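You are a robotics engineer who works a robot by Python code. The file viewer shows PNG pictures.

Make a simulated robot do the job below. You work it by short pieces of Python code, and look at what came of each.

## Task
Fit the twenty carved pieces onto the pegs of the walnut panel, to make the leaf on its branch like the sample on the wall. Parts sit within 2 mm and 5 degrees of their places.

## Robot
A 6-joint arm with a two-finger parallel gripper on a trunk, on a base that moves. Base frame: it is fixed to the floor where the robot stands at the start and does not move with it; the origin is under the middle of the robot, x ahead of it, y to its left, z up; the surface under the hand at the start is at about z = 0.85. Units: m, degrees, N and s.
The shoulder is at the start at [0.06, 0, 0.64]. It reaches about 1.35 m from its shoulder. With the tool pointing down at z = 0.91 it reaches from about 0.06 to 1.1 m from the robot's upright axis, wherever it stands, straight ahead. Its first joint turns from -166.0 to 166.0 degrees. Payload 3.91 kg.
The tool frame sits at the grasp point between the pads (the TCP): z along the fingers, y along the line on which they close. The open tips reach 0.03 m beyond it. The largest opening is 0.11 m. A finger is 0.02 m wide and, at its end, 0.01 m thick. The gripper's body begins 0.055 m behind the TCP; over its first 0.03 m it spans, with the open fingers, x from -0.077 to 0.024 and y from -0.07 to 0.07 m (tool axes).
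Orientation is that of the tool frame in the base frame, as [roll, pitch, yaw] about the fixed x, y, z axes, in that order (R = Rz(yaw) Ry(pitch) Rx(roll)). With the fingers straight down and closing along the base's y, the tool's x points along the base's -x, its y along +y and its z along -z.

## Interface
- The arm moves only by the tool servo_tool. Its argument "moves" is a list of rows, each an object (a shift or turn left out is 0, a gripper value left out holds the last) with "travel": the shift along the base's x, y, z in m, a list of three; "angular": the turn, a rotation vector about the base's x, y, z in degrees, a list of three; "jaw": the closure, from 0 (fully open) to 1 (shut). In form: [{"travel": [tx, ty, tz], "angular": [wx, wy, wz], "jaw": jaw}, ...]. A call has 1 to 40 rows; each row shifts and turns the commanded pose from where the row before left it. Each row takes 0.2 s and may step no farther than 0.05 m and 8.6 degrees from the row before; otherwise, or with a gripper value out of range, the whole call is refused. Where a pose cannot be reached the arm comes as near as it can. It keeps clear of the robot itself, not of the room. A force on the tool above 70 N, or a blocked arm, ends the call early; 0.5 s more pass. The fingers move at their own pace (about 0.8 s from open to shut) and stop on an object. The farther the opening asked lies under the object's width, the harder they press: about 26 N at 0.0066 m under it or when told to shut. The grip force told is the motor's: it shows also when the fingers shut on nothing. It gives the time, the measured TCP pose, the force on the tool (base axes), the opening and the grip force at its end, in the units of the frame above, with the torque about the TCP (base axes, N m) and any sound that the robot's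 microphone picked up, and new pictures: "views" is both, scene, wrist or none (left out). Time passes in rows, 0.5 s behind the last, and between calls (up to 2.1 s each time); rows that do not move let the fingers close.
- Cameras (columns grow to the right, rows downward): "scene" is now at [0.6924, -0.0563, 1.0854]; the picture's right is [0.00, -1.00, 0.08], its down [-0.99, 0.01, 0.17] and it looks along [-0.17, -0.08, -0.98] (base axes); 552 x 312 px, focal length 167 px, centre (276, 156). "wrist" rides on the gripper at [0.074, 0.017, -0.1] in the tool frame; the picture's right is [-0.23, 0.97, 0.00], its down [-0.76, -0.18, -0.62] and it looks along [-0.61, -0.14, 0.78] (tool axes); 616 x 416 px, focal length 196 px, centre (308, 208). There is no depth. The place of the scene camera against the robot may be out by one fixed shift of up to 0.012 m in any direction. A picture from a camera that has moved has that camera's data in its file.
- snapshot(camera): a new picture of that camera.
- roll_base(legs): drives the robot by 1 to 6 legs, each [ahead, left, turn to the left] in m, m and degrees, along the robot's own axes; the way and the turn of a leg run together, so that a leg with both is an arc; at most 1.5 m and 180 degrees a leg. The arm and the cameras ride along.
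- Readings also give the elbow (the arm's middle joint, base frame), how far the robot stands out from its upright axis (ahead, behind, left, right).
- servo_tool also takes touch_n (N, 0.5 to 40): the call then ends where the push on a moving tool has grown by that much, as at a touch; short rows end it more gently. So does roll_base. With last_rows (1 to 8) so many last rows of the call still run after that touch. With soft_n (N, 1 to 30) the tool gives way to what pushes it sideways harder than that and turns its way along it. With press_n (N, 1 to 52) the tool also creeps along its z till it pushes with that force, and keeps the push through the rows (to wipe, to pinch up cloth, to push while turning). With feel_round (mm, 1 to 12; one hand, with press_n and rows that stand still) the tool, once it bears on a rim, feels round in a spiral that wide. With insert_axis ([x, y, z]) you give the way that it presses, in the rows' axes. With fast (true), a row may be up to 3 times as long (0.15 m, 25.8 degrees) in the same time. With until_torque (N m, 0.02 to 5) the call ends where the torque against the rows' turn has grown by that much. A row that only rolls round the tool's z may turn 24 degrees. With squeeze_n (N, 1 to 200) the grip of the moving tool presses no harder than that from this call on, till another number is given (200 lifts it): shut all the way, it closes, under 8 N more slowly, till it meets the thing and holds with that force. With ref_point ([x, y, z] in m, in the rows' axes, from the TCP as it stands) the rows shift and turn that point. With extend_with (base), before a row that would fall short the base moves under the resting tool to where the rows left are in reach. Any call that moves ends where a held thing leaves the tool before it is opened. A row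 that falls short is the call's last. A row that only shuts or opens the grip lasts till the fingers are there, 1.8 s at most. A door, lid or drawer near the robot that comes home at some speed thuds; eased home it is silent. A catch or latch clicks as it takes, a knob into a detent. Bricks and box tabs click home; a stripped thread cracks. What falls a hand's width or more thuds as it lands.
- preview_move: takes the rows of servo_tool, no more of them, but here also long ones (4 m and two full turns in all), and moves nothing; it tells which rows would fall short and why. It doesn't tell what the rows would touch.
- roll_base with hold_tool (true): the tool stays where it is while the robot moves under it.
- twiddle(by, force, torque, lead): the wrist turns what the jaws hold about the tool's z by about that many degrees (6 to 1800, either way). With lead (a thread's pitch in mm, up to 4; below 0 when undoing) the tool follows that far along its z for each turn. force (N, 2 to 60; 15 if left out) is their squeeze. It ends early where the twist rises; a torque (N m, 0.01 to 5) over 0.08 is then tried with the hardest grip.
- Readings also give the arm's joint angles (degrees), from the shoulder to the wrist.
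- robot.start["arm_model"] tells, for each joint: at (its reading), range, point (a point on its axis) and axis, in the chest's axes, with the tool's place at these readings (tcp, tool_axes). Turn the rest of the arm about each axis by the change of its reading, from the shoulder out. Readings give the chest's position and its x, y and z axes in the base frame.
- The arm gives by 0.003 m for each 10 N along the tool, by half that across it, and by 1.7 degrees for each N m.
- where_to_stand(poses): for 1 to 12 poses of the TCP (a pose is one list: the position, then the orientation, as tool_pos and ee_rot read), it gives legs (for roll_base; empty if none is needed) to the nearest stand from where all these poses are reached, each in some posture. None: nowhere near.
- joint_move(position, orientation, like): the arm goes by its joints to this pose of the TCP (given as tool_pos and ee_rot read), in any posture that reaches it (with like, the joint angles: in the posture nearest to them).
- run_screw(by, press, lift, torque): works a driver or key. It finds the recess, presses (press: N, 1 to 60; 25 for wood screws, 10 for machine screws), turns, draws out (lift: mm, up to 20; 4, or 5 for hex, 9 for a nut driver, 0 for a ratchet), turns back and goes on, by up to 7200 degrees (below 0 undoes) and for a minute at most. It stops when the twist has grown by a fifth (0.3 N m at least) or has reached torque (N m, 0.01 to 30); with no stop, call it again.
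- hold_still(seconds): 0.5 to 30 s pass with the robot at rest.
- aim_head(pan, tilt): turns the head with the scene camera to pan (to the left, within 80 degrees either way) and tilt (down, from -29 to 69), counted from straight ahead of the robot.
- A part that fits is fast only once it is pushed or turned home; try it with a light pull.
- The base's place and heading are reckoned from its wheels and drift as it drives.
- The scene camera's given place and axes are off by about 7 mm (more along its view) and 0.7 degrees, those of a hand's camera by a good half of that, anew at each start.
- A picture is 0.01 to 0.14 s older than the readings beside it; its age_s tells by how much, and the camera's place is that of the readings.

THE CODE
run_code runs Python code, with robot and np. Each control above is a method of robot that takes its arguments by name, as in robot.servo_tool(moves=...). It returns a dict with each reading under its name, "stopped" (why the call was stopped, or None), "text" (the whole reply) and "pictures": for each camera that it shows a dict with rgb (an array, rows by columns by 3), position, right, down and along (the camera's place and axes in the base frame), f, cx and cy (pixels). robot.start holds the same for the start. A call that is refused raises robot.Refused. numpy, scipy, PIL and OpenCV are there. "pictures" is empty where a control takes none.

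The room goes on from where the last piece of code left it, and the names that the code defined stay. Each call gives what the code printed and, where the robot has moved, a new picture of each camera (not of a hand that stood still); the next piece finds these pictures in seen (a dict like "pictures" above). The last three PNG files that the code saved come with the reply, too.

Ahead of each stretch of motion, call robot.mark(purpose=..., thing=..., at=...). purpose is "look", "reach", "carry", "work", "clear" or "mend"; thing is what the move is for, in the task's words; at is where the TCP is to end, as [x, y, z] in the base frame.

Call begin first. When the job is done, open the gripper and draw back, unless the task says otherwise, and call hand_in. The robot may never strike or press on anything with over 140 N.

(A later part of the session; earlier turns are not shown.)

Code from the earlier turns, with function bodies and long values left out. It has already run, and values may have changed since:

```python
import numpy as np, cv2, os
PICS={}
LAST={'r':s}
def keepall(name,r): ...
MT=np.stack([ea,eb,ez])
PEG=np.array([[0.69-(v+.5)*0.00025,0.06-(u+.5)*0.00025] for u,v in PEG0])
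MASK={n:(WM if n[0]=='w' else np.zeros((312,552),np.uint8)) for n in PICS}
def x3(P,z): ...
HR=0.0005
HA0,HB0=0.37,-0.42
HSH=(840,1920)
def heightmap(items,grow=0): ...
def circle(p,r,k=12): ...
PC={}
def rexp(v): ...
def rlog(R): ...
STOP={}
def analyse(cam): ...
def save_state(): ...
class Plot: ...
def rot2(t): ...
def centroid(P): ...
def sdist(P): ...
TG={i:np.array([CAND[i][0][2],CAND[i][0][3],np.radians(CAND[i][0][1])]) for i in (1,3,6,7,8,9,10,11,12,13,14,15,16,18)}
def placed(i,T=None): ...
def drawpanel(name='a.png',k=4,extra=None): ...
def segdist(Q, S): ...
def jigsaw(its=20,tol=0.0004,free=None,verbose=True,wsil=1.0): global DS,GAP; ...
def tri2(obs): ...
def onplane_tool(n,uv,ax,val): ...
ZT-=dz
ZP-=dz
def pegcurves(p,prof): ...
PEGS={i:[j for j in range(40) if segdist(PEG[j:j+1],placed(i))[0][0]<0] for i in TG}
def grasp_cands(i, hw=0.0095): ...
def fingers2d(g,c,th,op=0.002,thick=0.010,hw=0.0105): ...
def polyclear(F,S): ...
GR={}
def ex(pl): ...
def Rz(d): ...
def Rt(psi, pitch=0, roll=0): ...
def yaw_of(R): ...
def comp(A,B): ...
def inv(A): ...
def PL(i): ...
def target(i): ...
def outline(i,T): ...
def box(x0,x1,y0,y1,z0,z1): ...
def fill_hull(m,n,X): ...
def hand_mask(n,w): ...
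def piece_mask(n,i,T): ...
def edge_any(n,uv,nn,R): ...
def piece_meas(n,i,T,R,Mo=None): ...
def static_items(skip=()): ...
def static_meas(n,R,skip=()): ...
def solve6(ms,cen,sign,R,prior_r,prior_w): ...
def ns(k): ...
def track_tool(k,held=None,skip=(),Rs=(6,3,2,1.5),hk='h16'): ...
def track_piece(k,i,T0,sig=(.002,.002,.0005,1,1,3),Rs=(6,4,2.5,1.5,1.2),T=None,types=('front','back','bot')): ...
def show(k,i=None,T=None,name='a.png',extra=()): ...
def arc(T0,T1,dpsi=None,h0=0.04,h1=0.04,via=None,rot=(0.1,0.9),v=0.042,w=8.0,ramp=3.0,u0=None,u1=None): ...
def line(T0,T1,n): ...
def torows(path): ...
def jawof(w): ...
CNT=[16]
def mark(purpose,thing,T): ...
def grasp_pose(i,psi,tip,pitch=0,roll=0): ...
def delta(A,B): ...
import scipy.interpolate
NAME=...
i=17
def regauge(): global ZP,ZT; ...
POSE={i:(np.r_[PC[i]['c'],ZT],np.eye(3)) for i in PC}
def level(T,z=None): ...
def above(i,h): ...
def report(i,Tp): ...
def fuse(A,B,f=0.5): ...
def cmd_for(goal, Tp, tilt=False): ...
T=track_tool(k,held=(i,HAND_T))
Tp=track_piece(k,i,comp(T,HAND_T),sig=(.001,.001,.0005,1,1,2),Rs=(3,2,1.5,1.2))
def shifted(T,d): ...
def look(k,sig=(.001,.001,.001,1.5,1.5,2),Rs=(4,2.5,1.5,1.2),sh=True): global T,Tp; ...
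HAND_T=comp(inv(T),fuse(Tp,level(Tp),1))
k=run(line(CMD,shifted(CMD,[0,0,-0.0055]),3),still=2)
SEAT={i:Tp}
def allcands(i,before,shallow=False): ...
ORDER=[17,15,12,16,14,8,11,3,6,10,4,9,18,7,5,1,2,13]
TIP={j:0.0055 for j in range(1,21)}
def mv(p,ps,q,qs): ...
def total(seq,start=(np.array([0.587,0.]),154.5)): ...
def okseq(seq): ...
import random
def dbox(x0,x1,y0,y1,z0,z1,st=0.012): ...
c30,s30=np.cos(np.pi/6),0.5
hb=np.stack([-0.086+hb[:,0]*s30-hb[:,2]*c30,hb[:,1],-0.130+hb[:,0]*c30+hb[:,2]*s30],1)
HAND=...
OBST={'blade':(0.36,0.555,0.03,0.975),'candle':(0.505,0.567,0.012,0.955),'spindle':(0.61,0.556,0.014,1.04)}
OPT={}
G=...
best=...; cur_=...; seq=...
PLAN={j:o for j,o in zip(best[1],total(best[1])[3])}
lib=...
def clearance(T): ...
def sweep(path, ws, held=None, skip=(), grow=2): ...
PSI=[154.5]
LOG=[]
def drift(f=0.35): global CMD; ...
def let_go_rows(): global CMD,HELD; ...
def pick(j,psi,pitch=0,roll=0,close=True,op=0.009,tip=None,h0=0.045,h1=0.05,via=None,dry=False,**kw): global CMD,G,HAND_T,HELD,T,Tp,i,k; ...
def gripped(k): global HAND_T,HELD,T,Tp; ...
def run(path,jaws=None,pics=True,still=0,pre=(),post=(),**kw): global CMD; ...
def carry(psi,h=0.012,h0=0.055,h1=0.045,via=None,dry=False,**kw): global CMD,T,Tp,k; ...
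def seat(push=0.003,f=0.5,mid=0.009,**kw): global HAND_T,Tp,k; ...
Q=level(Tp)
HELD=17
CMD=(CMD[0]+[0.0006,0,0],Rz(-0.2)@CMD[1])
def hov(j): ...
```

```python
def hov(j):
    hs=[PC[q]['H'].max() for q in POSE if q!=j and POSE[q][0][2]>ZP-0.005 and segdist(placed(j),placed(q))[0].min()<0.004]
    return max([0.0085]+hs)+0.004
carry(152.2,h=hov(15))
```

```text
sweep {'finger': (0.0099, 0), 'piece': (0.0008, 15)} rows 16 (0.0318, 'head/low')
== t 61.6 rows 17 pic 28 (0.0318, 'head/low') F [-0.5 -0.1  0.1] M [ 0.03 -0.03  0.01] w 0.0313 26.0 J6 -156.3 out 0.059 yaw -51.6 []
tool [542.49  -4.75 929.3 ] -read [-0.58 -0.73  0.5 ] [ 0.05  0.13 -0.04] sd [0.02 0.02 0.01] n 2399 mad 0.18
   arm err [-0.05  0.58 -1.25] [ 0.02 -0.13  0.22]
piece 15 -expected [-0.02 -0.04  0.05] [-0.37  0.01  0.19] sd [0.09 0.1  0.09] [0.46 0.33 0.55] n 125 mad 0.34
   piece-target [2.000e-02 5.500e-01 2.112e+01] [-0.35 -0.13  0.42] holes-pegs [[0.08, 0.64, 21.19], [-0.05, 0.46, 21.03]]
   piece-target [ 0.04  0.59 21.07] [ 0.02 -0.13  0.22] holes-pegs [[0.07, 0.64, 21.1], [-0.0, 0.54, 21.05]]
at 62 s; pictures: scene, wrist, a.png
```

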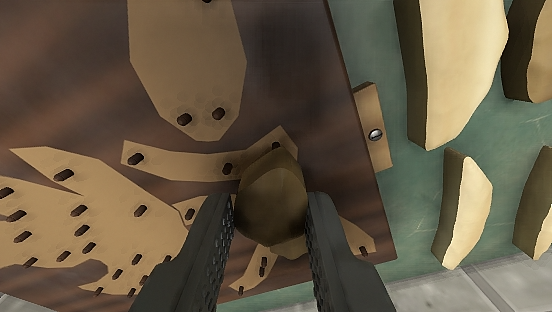

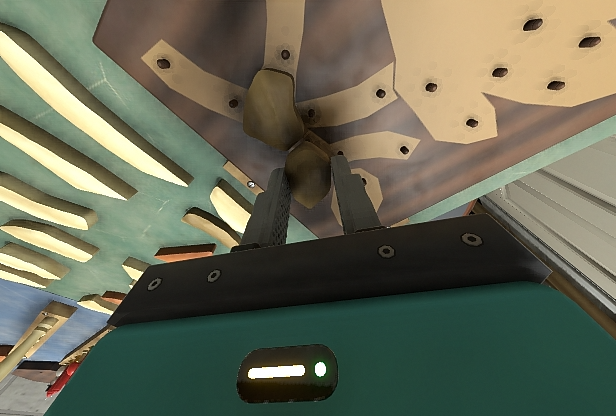

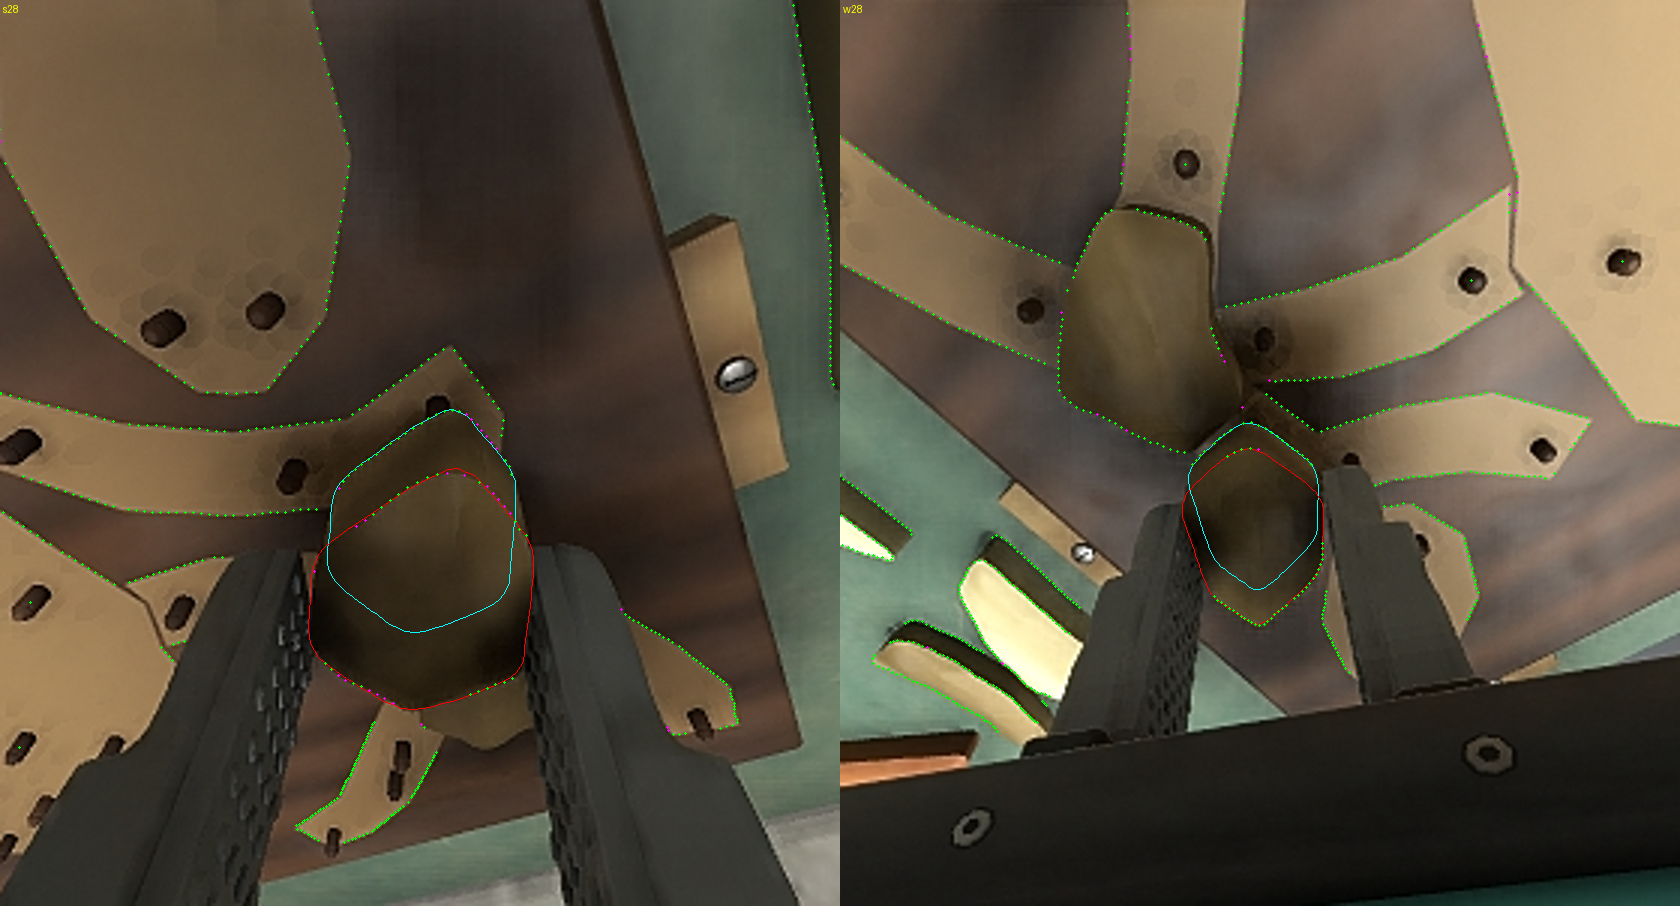

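```python
seat()
```

```text
sweep (0.0022, 1)
== t 63.9 rows 11 pic 29 (0.0287, 'head/low') F [-1.   3.2  6.5] M [0.05 0.04 0.04] w 0.0313 26.4 J6 -156.1 out 0.062 yaw -52.1 []
tool [542.68  -5.96 907.92] -read [ 0.07 -0.52 -0.68] [-0.02  0.07 -0.  ] sd [0.02 0.02 0.01] n 1787 mad 0.20
   arm err [ 0.2  -0.25  2.2 ] [0.08 0.11 0.01]
piece 15 -expected [ 0.09 -0.09 -0.01] [-0.38 -0.45 -0.8 ] sd [0.11 0.09 0.1 ] [0.35 0.31 0.43] n 121 mad 0.34
   piece-target [ 0.19 -0.68 -0.29] [-0.47 -0.38 -0.94] holes-pegs [[0.05, -0.88, -0.14], [0.34, -0.48, -0.44]]
   piece-target [ 0.1  -0.58 -0.28] [-0.1   0.07 -0.14] holes-pegs [[0.08, -0.61, -0.28], [0.12, -0.55, -0.28]]
at 64 s; pictures: scene, wrist, a.png
```

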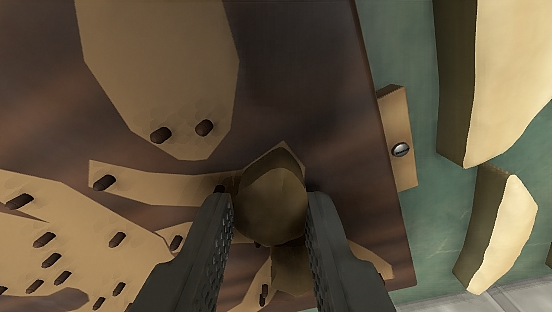

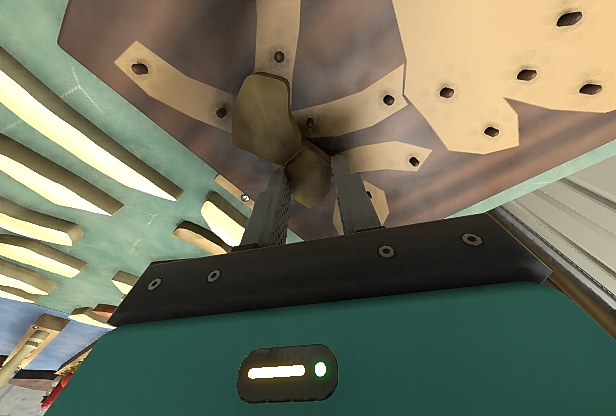

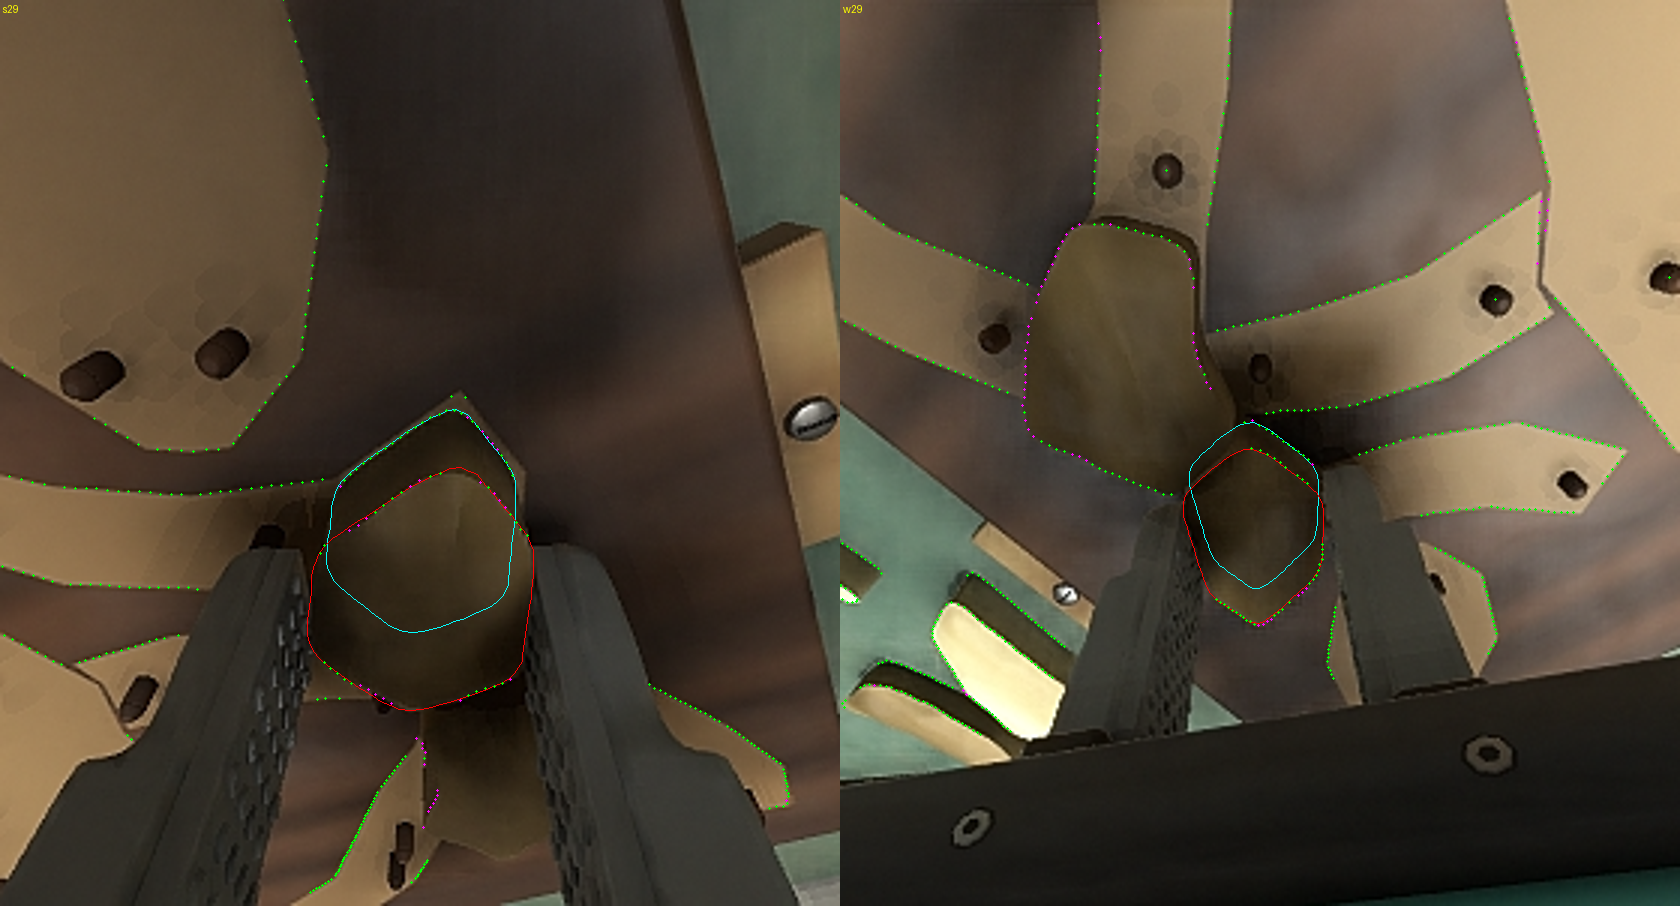

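```python
def cmd_for(goal,Tp,tilt=False,keep=0.25):
    if not tilt: goal=(goal[0],Rz(np.degrees(np.arctan2(goal[1][1,0],goal[1][0,0])-np.arctan2(Tp[1][1,0],Tp[1][0,0])))@Tp[1])
    D=comp(goal,inv(Tp)); Tn=comp(D,T)
    return (Tn[0]-keep*(T[0]-CMD[0]),rexp(-keep*rlog(T[1]@CMD[1].T))@Tn[1])
def options(js):
    for j in js:
        OPT[j]=[]; g=GR[j]; th_=np.degrees(TG[j][2])
        for ps in g['ang']+np.array([-360,-180,0,180]):
            for pitch in (0,3,-3,6,-6,9,-9,12,-12,15,-15,18,-18):
                G_=grasp_pose(j,ps,TIP[j],pitch); Hh=comp(target(j),comp(inv(POSE[j]),G_))
                if abs(np.degrees(np.arctan2(G_[0][1],G_[0][0]))-ps)>168: break
                cl=min(clearance(shifted(X,[0,0,d])) for X in(G_,Hh) for d in(0.0,0.03,0.06))
                if cl[0]<0.007: continue
                for pp in ps+th_+np.array([-720,-360,0]):
                    if abs(np.degrees(np.arctan2(Hh[0][1],Hh[0][0]))-pp)<=168: OPT[j].append((round(ps,1),round(pp,1),pitch,G_[0][:2],Hh[0][:2],cl))
                break
        print(j,[(o[0].item(),o[1].item(),o[2],o[5]) for o in OPT[j]])
def replan(seq,its=12000):
    global PLAN
    st=(CMD[0][:2],PSI[0]); cur_=total(seq,st)[0]; best=(cur_,seq)
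    for it in range(its):
        s2=list(seq); x=s2.pop(random.randrange(len(s2))); s2.insert(random.randrange(len(s2)+1),x)
        if not okseq(s2): continue
        c=total(s2,st)[0]
        if c<cur_ or random.random()<np.exp((cur_-c)/(4*(1-it/its)+0.1)): seq,cur_=s2,c
        if c<best[0]: best=(c,s2)
    PLAN={j:o for j,o in zip(best[1],total(best[1],st)[3])}; print(best[0],[(j,o[0].item(),o[1].item(),o[2]) for j,o in PLAN.items()])
REST=[14,12,16,8,11,3,6,10,4,9,18,7,5,1,2,13]
options(REST); replan(REST)
o=[o for o in OPT[14] if o[0]>90][0]; PLAN[14]=o
pick(14,o[0],o[2])
```

```text
14 [(1.0, -158.8, -3, (0.0118, 'cam/sample')), (181.0, 21.2, 6, (0.0113, 'head/sample'))]
12 [(3.0, 57.8, 0, (0.0267, 'head/low'))]
16 [(15.5, 77.3, 0, (0.0267, 'head/low')), (195.5, -102.7, 0, (0.0267, 'head/low'))]
8 [(0.0, 149.0, 0, (0.0267, 'head/low')), (180.0, -31.0, 0, (0.0267, 'head/low'))]
11 [(-123.0, -31.2, 0, (0.0317, 'head/low')), (57.0, 148.8, 0, (0.0317, 'head/low'))]
3 [(4.5, -160.1, 3, (0.0095, 'head/back')), (184.5, 19.9, 0, (0.0138, 'cam/back'))]
6 [(-6.5, 40.3, 6, (0.0077, 'head/board')), (173.5, -139.7, -3, (0.0111, 'cam/board'))]
10 [(3.5, 75.9, 0, (0.0267, 'head/low')), (183.5, -104.1, 0, (0.0267, 'head/low'))]
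4 [(10.0, -35.8, 9, (0.0117, 'head/back'))]
9 [(-8.5, -25.9, 0, (0.0228, 'head/sample')), (171.5, 154.1, 0, (0.0267, 'head/low'))]
18 [(4.5, 62.0, 0, (0.0267, 'head/low')), (184.5, -118.0, 0, (0.0267, 'head/low'))]
7 [(-7.5, 108.9, 0, (0.0194, 'wrist/spindle')), (172.5, -71.1, 0, (0.0194, 'wrist/spindle'))]
5 [(-3.0, -142.5, 3, (0.0139, 'head/back')), (177.0, 37.5, 0, (0.0199, 'cam/back'))]
1 [(-2.5, 153.4, 15, (0.0115, 'head/back')), (177.5, -26.6, -12, (0.0089, 'head/sample'))]
2 [(177.0, -25.9, 0, (0.0168, 'cam/back'))]
13 [(0.0, -102.2, 0, (0.0337, 'head/low'))]
611.8059014564984 [(14, 181.0, 21.2, 6), (4, 10.0, -35.8, 9), (12, 3.0, 57.8, 0), (10, 3.5, 75.9, 0), (16, 15.5, 77.3, 0), (8, 0.0, 149.0, 0), (9, 171.5, 154.1, 0), (3, 184.5, 19.9, 0), (18, 4.5, 62.0, 0), (6, -6.5, 40.3, 6), (1, -2.5, 153.4, 15), (5, 177.0, 37.5, 0), (7, -7.5, 108.9, 0), (11, 57.0, 148.8, 0), (2, 177.0, -25.9, 0), (13, 0.0, -102.2, 0)]
sweep {'finger': (-0.0091, 0), 'piece': (1,)} rows 17 (0.0205, 'body/candle')
every row is in reach
Traceback (most recent call last):
  File "code45", line 32, in <module>
    pick(14,o[0],o[2])
    ~~~~^^^^^^^^^^^^^^
Exception: path not free
at 64 s; pictures: scene, wrist
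```

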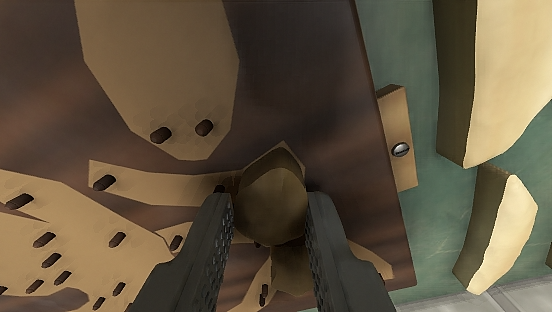

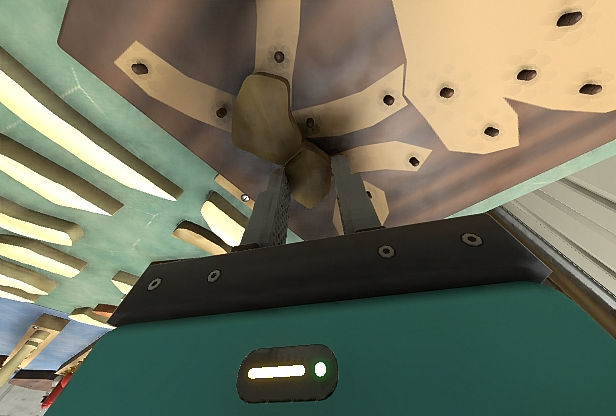

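```python
path=pick(14,o[0],o[2],dry=True)
for X in path: print((X[0]*1000).round(1),round(yaw_of(X[1]),1))
```

```text
sweep {'finger': (-0.0091, 0), 'piece': (1,)} rows 17 (0.0205, 'body/candle')
every row is in reach
[542.5  -5.7 908.2] 152.3
[542.4  -5.4 920.1] 152.3
[539.7   7.8 941.8] 152.9
[532.1  44.5 951.6] 155.1
[523.9  84.2 954.7] 157.5
[515.6 124.  955.8] 159.8
[507.4 163.9 955.9] 162.1
[499.1 203.7 955.2] 164.4
[490.9 243.6 954. ] 166.8
[482.6 283.4 952.3] 169.1
[474.4 323.2 949.9] 171.4
[466.2 362.9 946.8] 173.7
[457.9 402.5 942.6] 176.1
[450.1 440.5 936. ] 178.3
[444.  470.  925.3] -179.9
[441.  484.4 907.4] -179.0
[440.6 486.2 892. ] -179.0
[440.6 486.2 885.2] -179.0
at 64 s; pictures: scene, wrist
```

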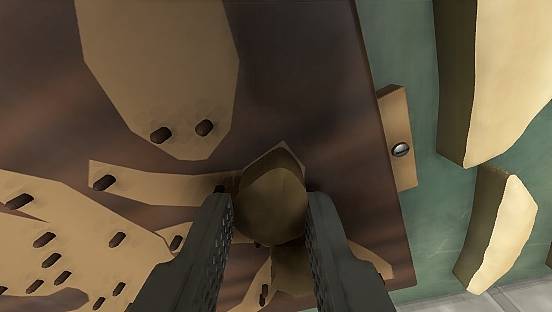

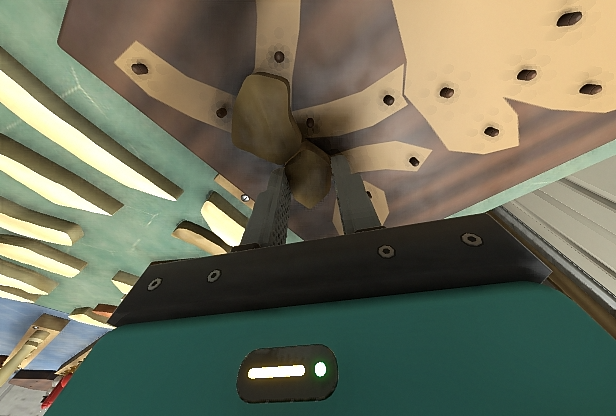

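```python
lib=r'''
def arc(T0,T1,dpsi=None,h0=0.03,h1=0.03,v0=0.02,v1=0.024,via=None,v=0.042,w=8.0,ramp=3.0,u0=None,u1=None,rs=0.0,re=1.0):
    up_=np.array([0,0,1.]); u0=up_ if u0 is None else np.array(u0); u1=up_ if u1 is None else np.array(u1); p0=T0[0]+u0*v0; p1=T1[0]+u1*v1
    C=np.array([p0,p0+u0*h0*0.6,p0+u0*h0*1.25]+([np.array(q) for q in via] if via else [])+[p1+u1*h1*1.25,p1+u1*h1*0.6,p1]); m=len(C)
    kn=np.r_[[0]*3,np.linspace(0,1,m-2),[1]*3]; Pm=scipy.interpolate.BSpline(kn,C,3)(np.linspace(0,1,1201))
    P=np.vstack([np.linspace(T0[0],p0,60)[:-1],Pm,np.linspace(p1,T1[0],60)[1:]]); u=np.arange(len(P),dtype=float)
    y0=yaw_of(T0[1]); y1=yaw_of(T1[1]); d=(y1-y0+180)%360-180
    if dpsi is not None: d+=360*round((dpsi-d)/360)
    L0=Rz(-y0)@T0[1]; L1=Rz(-y1)@T1[1]; dl=rlog(L1@L0.T)
    s=np.r_[0,np.cumsum(np.linalg.norm(np.diff(Pm,axis=0),axis=1))]; s/=s[-1]
    f=np.clip((s-rs-0.01)/(re-rs-0.03),0,1); f=np.r_[np.zeros(59),f,np.ones(59)]; f=scipy.ndimage.gaussian_filter1d(f,10,mode='nearest'); f=(f-f[0])/(f[-1]-f[0])
    ang=np.hypot(d,np.degrees(np.linalg.norm(dl)))
    ds=np.linalg.norm(np.diff(P,axis=0),axis=1); S=np.r_[0,np.cumsum(ds)]; Sm=(S[1:]+S[:-1])/2
    vl=np.minimum(v,np.minimum(np.sqrt(2*Sm*v/ramp*0.8)+0.002,np.sqrt(2*(S[-1]-Sm)*v/ramp*0.45)+0.001))
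    tau=np.r_[0,np.cumsum(np.maximum(ds/vl,np.diff(f)*ang/w)+1e-9)]; N=max(2,int(np.ceil(tau[-1]))); uu=np.interp(np.linspace(0,tau[-1],N+1),tau,u)
    return [(np.array([np.interp(x,u,P[:,j]) for j in range(3)]),Rz(y0+d*np.interp(x,u,f))@rexp(dl*np.interp(x,u,f))@L0) for x in uu]
'''
open('lib5.py','w').write(lib); exec(lib)
src=open('lib4.py').read().replace("h0=0.045,h1=0.05,via","h0=0.025,h1=0.028,via").replace("h=0.012,h0=0.055,h1=0.045,via=None,dry=False,**kw","h=0.012,h0=0.03,h1=0.028,v1=0.012,via=None,dry=False,**kw").replace("h0=h0,h1=h1,via=via,**kw); sw=sweep(path,[w],","h0=h0,h1=h1,v1=v1,via=via,**kw); sw=sweep(path,[w],").replace("sw=sweep(path,[w0]*3+[w1])","sw=sweep(path,[w0]*3+[w1],grow=1)").replace("['grip_width']+0.005","['grip_width']+0.006").replace("PSI=[154.5]; LOG=[]","")
open('lib4.py','w').write(src); exec(src)
pick(14,o[0],o[2])
```

```text
sweep {'finger': (0.0022, 0), 'piece': (1,)} rows 18 (0.0205, 'body/candle')
== t 70.0 rows 21 pic 30 (0.0205, 'body/candle') F [-0.2 -0.2 -0. ] M [0.04 0.01 0.01] w 0.0209 26.3 J6 -134.0 out 0.095 yaw -23.1 []
tool [440.62 486.18 884.09] -read [ 0.09  0.08 -0.21] [-0.03  0.03 -0.03] sd [0.1  0.06 0.09] n 364 mad 0.27
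   arm err [ 0.01 -0.07 -1.09] [ 0.17 -0.17  0.25] width 0.0209 0.0219
piece 14 -expected [ 0.25  0.32 -0.12] [0.18 0.03 0.5 ] sd [0.09 0.13 0.11] [0.55 0.22 0.12] n 115 mad 0.24
piece 14 -expected [ 0.24  0.32 -0.03] [ 0.01 -0.    0.55] sd [0.07 0.07 0.07] [0.19 0.14 0.12] n 115 mad 0.26
   tips over its bottom 4.43
at 70 s; pictures: scene, wrist, a.png
```

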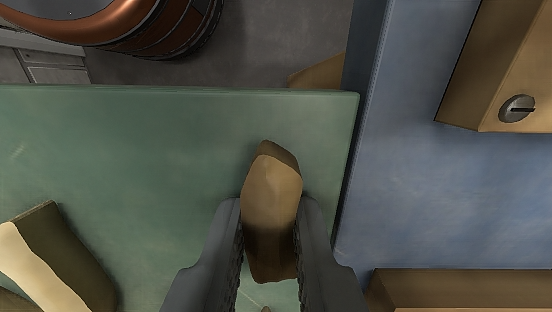

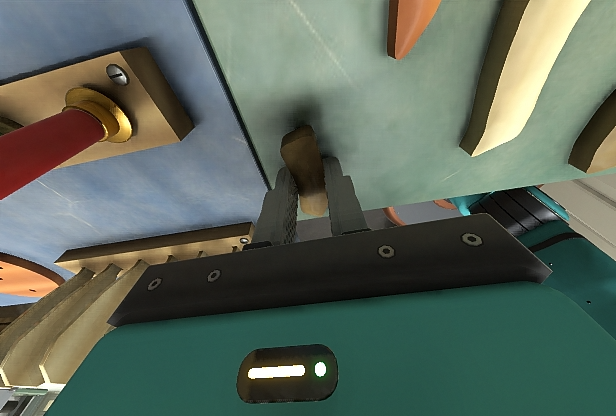

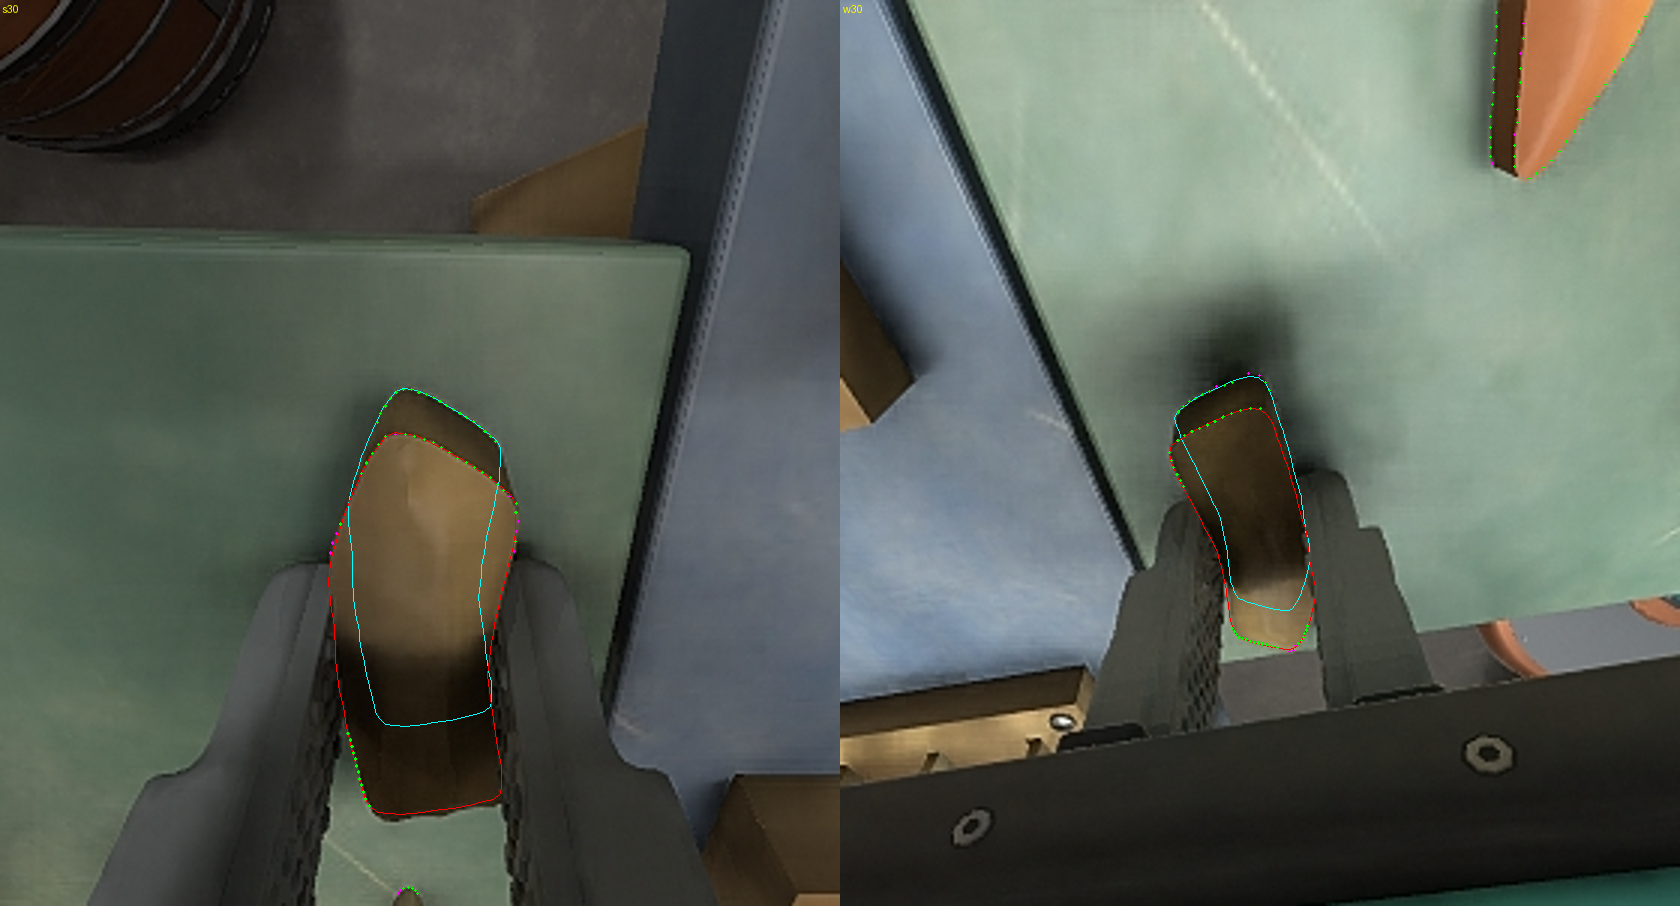

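```python
carry(o[1],h=hov(i))
```

```text
sweep {'finger': (0.0041, 0), 'piece': (0.0109, 1)} rows 25 (0.011, 'head/sample')
== t 76.2 rows 26 pic 31 (0.011, 'head/sample') F [ 0.1  0.4 -0.1] M [ 0.   -0.01 -0.02] w 0.0209 25.7 J6 -23.2 out 0.100 yaw 176.5 []
tool [627.91  19.33 924.97] -read [0.59 0.17 1.07] [-0.1  -0.15 -0.01] sd [0.03 0.03 0.01] n 1954 mad 0.27
   arm err [ 0.66 -0.54  0.27] [0.22 0.01 0.  ]
piece 14 -expected [-0.09  0.02 -0.03] [-0.16 -0.01  0.06] sd [0.09 0.17 0.13] [0.69 0.29 0.16] n 94 mad 0.21
   piece-target [ 0.56 -0.39 22.57] [ 0.06 -0.    0.06] holes-pegs [[0.55, -0.37, 22.58], [0.57, -0.41, 22.56]]
   piece-target [ 0.65 -0.41 22.6 ] [0.22 0.01 0.  ] holes-pegs [[0.65, -0.41, 22.62], [0.65, -0.41, 22.57]]
at 76 s; pictures: scene, wrist, a.png
```

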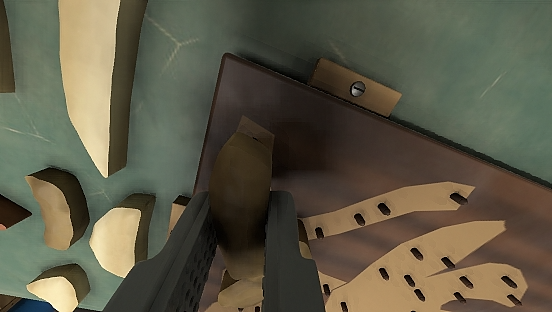

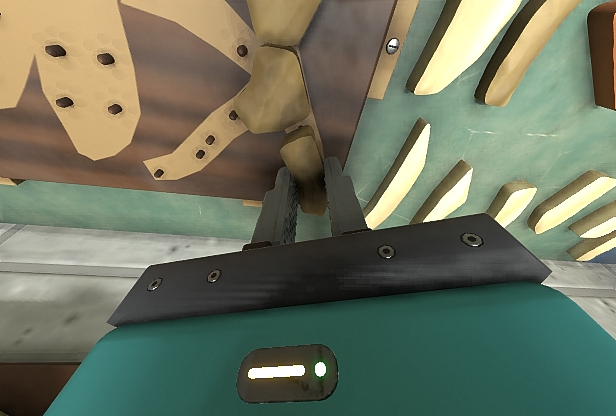

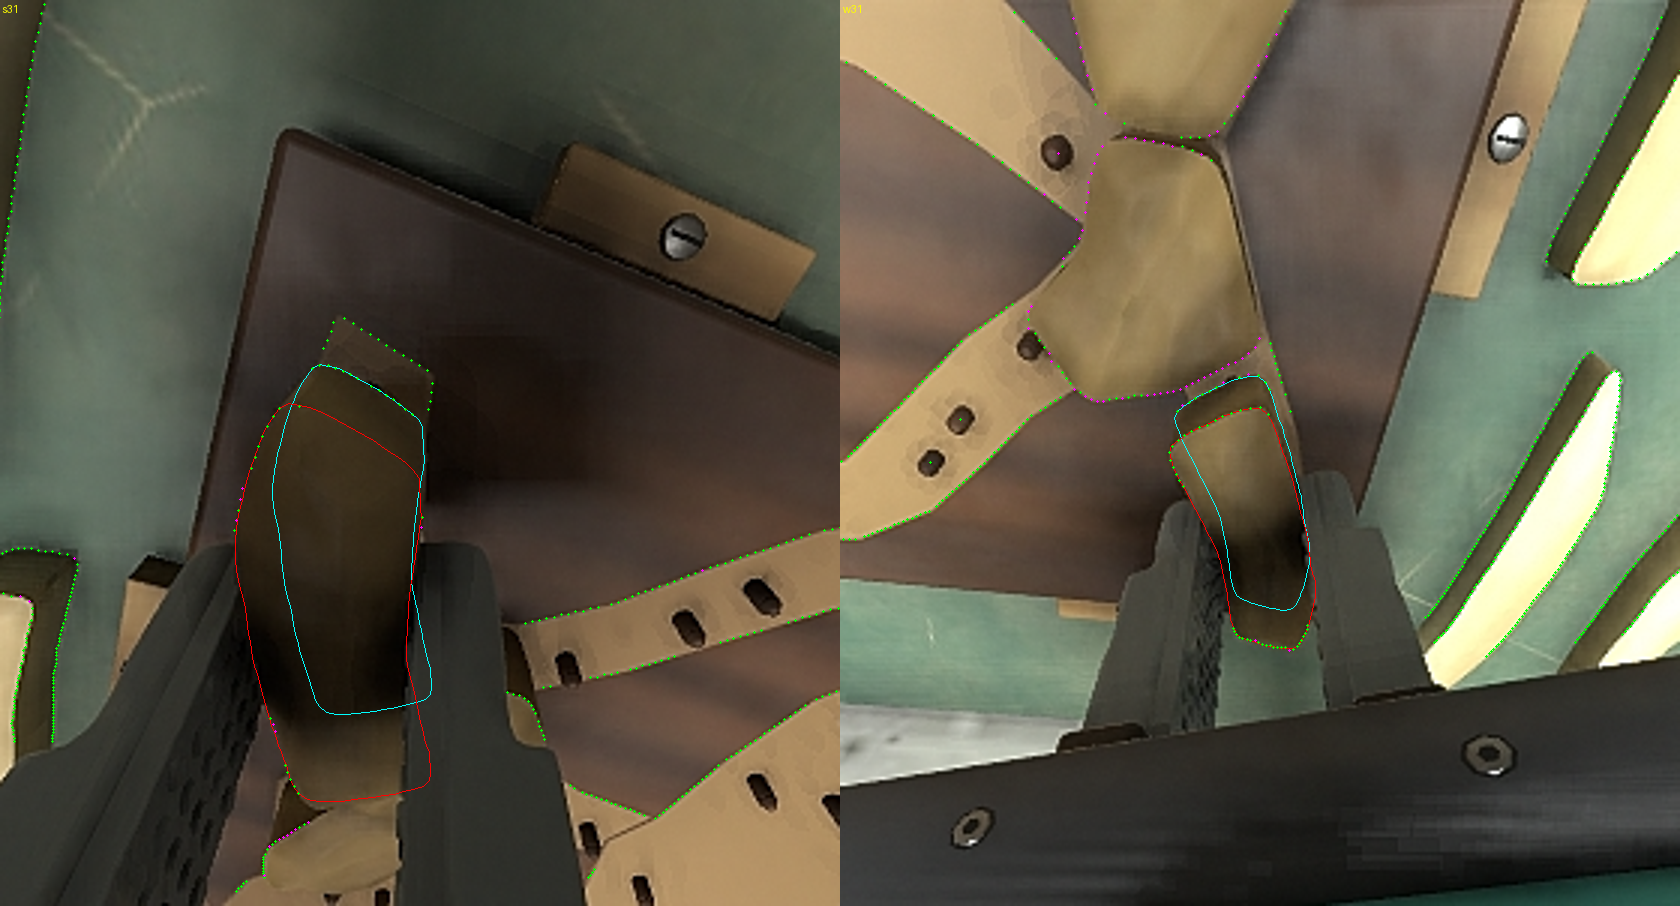

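```python
import io,contextlib
def refresh(k,js=None,free=False):
    out=[]
    for j in (js or [q for q in POSE if POSE[q][0][2]>ZP-0.005]):
        T0=POSE[j]; X=T0; N=ns(k); Mo=heightmap(list(static_items((j,)).values()),1)
        sig=(.0005,.0005,.002,3,3,1) if free else (.0004,.0004,.00003,.03,.03,.8); pw=1/np.r_[sig[:3],np.radians(sig[3:])]
        for n in N:
            MASK[n]=hand_mask(n,PICS[n]['gw'])
            if HELD is not None: MASK[n]|=piece_mask(n,HELD,comp(STOP[k],HAND_T))
        for R in ((4,2.5,1.5) if free else (2.5,1.5)):
            ms=[m for n in N for m in piece_meas(n,j,X,R,Mo)]
            if sum((m[6]>0).sum() for m in ms)<40: ms=None; break
            x,sd,cnt,mad=solve6(ms,X[0],1,R,np.r_[X[0]-T0[0],rlog(X[1]@T0[1].T)],pw); X=(X[0]+x[:3],rexp(x[3:])@X[1])
        if ms is None: continue
        if not free and sd[:2].max()<0.00015: POSE[j]=(np.r_[X[0][:2],ZP-0.0003],level(X)[1])
        d=delta(X,target(j)); out.append('%d:%s %s sd%.2f mad%.2f'%(j,d[0].tolist(),d[1].round(1).tolist(),sd[:3].max()*1000,mad))
    print('   set pieces',*out,sep='\n     ')
refresh(k); seat()
```

```text
set pieces
     17:[-0.08, 0.07, -0.3] [-0.0, -0.0, -0.5] sd0.07 mad0.27
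     15:[0.02, -0.42, -0.29] [0.0, -0.0, 0.5] sd0.08 mad0.50
sweep (0.0039, 1)
== t 78.6 rows 11 pic 32 (0.0108, 'head/sample') F [ 3.7 -0.9  7.4] M [-0.03 -0.03 -0.02] w 0.0209 26.0 J6 -23.1 out 0.099 yaw 176.3 []
tool [627.25  20.11 901.78] -read [-0.12  0.82 -0.32] [ 0.01 -0.06  0.14] sd [0.02 0.03 0.01] n 1427 mad 0.27
   arm err [0.05 0.29 2.74] [ 0.03 -0.16 -0.04]
piece 14 -expected [ 0.01 -0.04 -0.  ] [-0.28 -0.15 -0.03] sd [0.09 0.17 0.12] [0.71 0.26 0.14] n 85 mad 0.24
   piece-target [ 0.05  0.33 -0.6 ] [-0.15 -0.32 -0.07] holes-pegs [[0.06, 0.3, -0.5], [0.04, 0.35, -0.69]]
   piece-target [ 0.04  0.37 -0.6 ] [ 0.13 -0.16 -0.04] holes-pegs [[0.05, 0.36, -0.52], [0.04, 0.39, -0.68]]
at 79 s; pictures: scene, wrist, a.png
```

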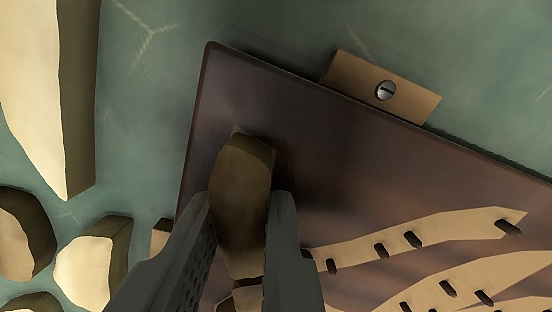

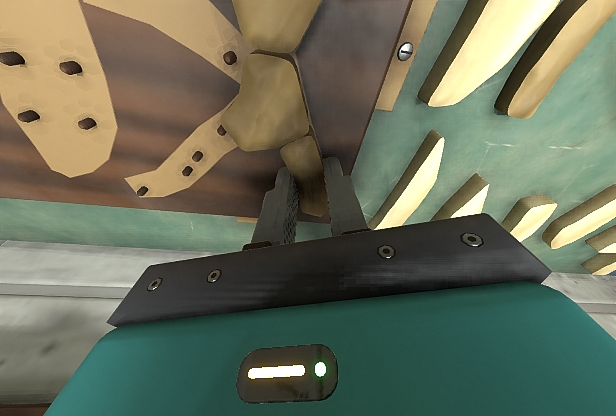

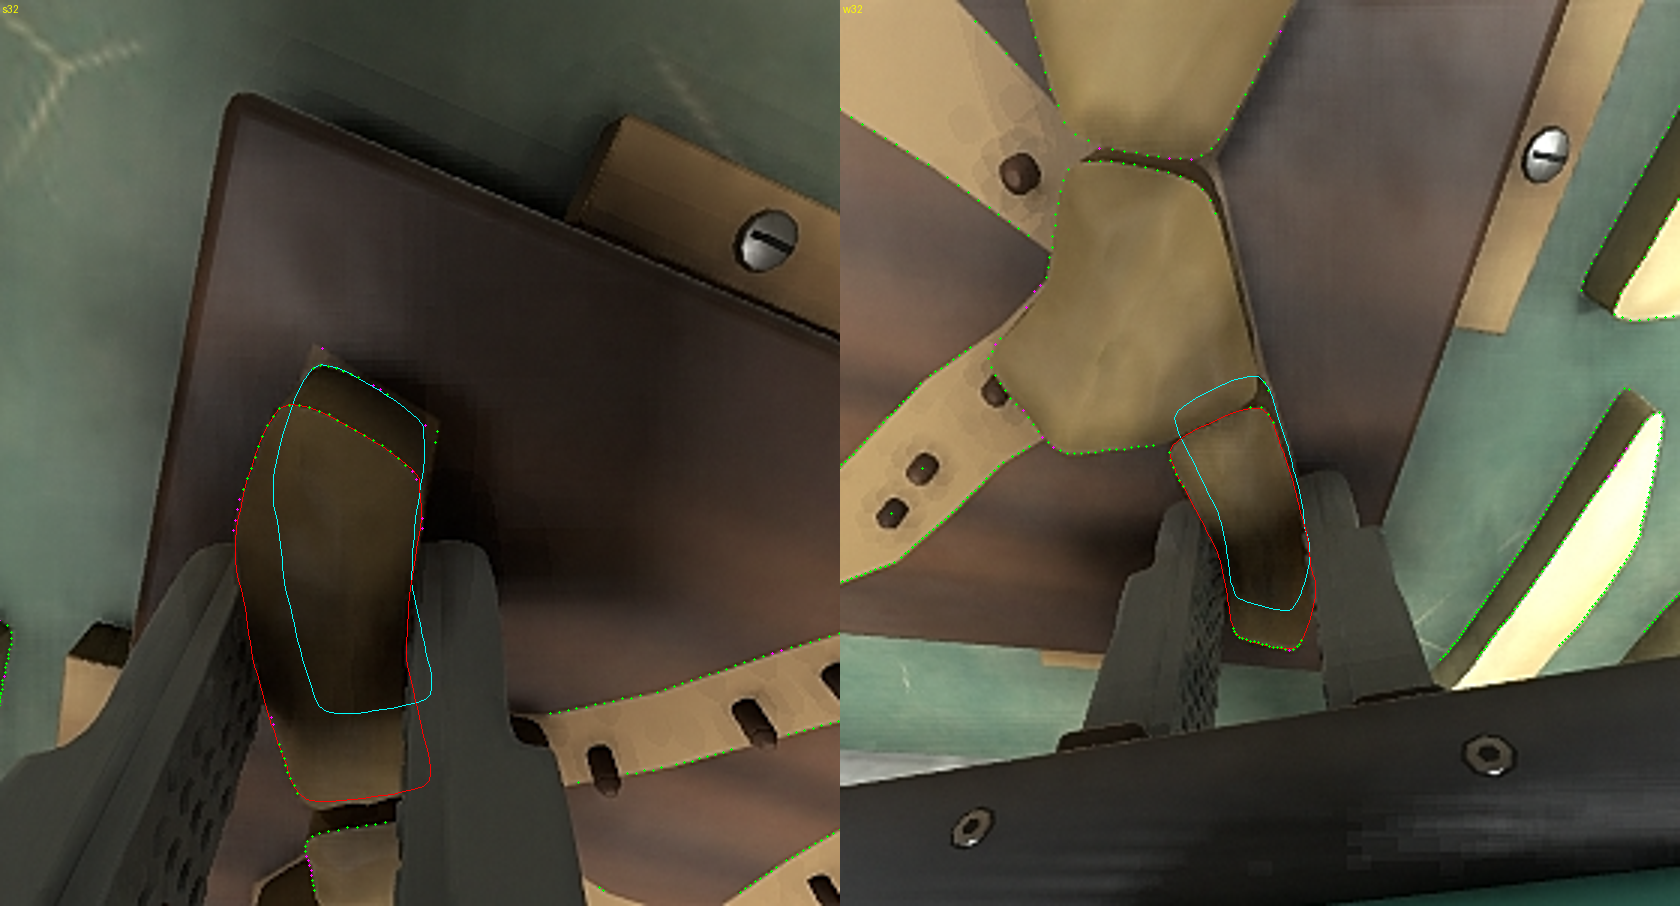

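```python
refresh(k)
def both(j,o=None,**kw):
    o=PLAN[j] if o is None else o
    pick(j,o[0],o[2],**kw)
    if abs(LAST['r']['grip_width']-GR[j]['w'])>0.002 or LAST['r']['grasp_force']<20: raise Exception('odd grip')
    os.replace('a.png','b.png'); carry(o[1],h=hov(j)); refresh(k)
both(4)
```

```text
set pieces
     17:[-0.04, -0.06, -0.3] [0.0, -0.0, -0.6] sd0.06 mad0.31
     15:[0.06, -0.48, -0.3] [0.0, 0.0, 0.7] sd0.07 mad0.52
sweep {'finger': (0.0036, 0), 'piece': (1,)} rows 12 (0.0049, 'head/sample')
== t 83.7 rows 15 pic 33 (0.0049, 'head/sample') F [-0.2 -0.   0.4] M [ 0.02 -0.05 -0.02] w 0.026 25.5 J6 12.1 out 0.098 yaw 165.5 []
tool [681.73 260.24 885.03] -read [-0.41  0.77 -0.47] [-0.07 -0.04  0.  ] sd [0.03 0.03 0.01] n 1260 mad 0.23
   arm err [ 1.48 -0.23  0.05] [-0.2   0.14 -0.11] width 0.026 0.0267
piece 4 -expected [ 1.12 -0.8  -0.24] [ 0.11 -0.16 -0.29] sd [0.06 0.08 0.07] [0.39 0.11 0.05] n 226 mad 0.24
piece 4 -expected [ 1.08 -0.84 -0.14] [ 0.01 -0.17 -0.28] sd [0.06 0.05 0.06] [0.18 0.09 0.06] n 225 mad 0.26
   tips over its bottom 5.67
sweep {'finger': (0.0039, 0), 'piece': (0.0103, 1)} rows 16 (0.0111, 'head/back')
== t 88.2 rows 17 pic 34 (0.0111, 'head/back') F [-0.9 -0.3 -0.4] M [0.   0.04 0.03] w 0.026 26.3 J6 18.3 out 0.076 yaw 120.1 []
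tool [ 576.06 -155.8   916.89] -read [-0.09  0.56  0.19] [-0.03  0.02  0.19] sd [0.03 0.02 0.01] n 1132 mad 0.24
   arm err [-0.41  0.9   0.95] [-0.04  0.09  0.26]
piece 4 -expected [-0.01 -0.02 -0.09] [-0.03 -0.    0.  ] sd [0.08 0.07 0.07] [0.32 0.29 0.05] n 216 mad 0.25
   piece-target [-0.44  0.87 13.35] [-0.07  0.09  0.26] holes-pegs [[-0.49, 0.82, 13.36], [-0.38, 0.95, 13.35]]
   piece-target [-0.43  0.89 13.45] [-0.04  0.09  0.26] holes-pegs [[-0.48, 0.84, 13.46], [-0.37, 0.97, 13.43]]
   set pieces
     17:[-0.06, 0.37, -0.3] [0.0, 0.0, -0.5] sd0.09 mad0.57
at 88 s; pictures: scene, wrist, b.png, a.png
```

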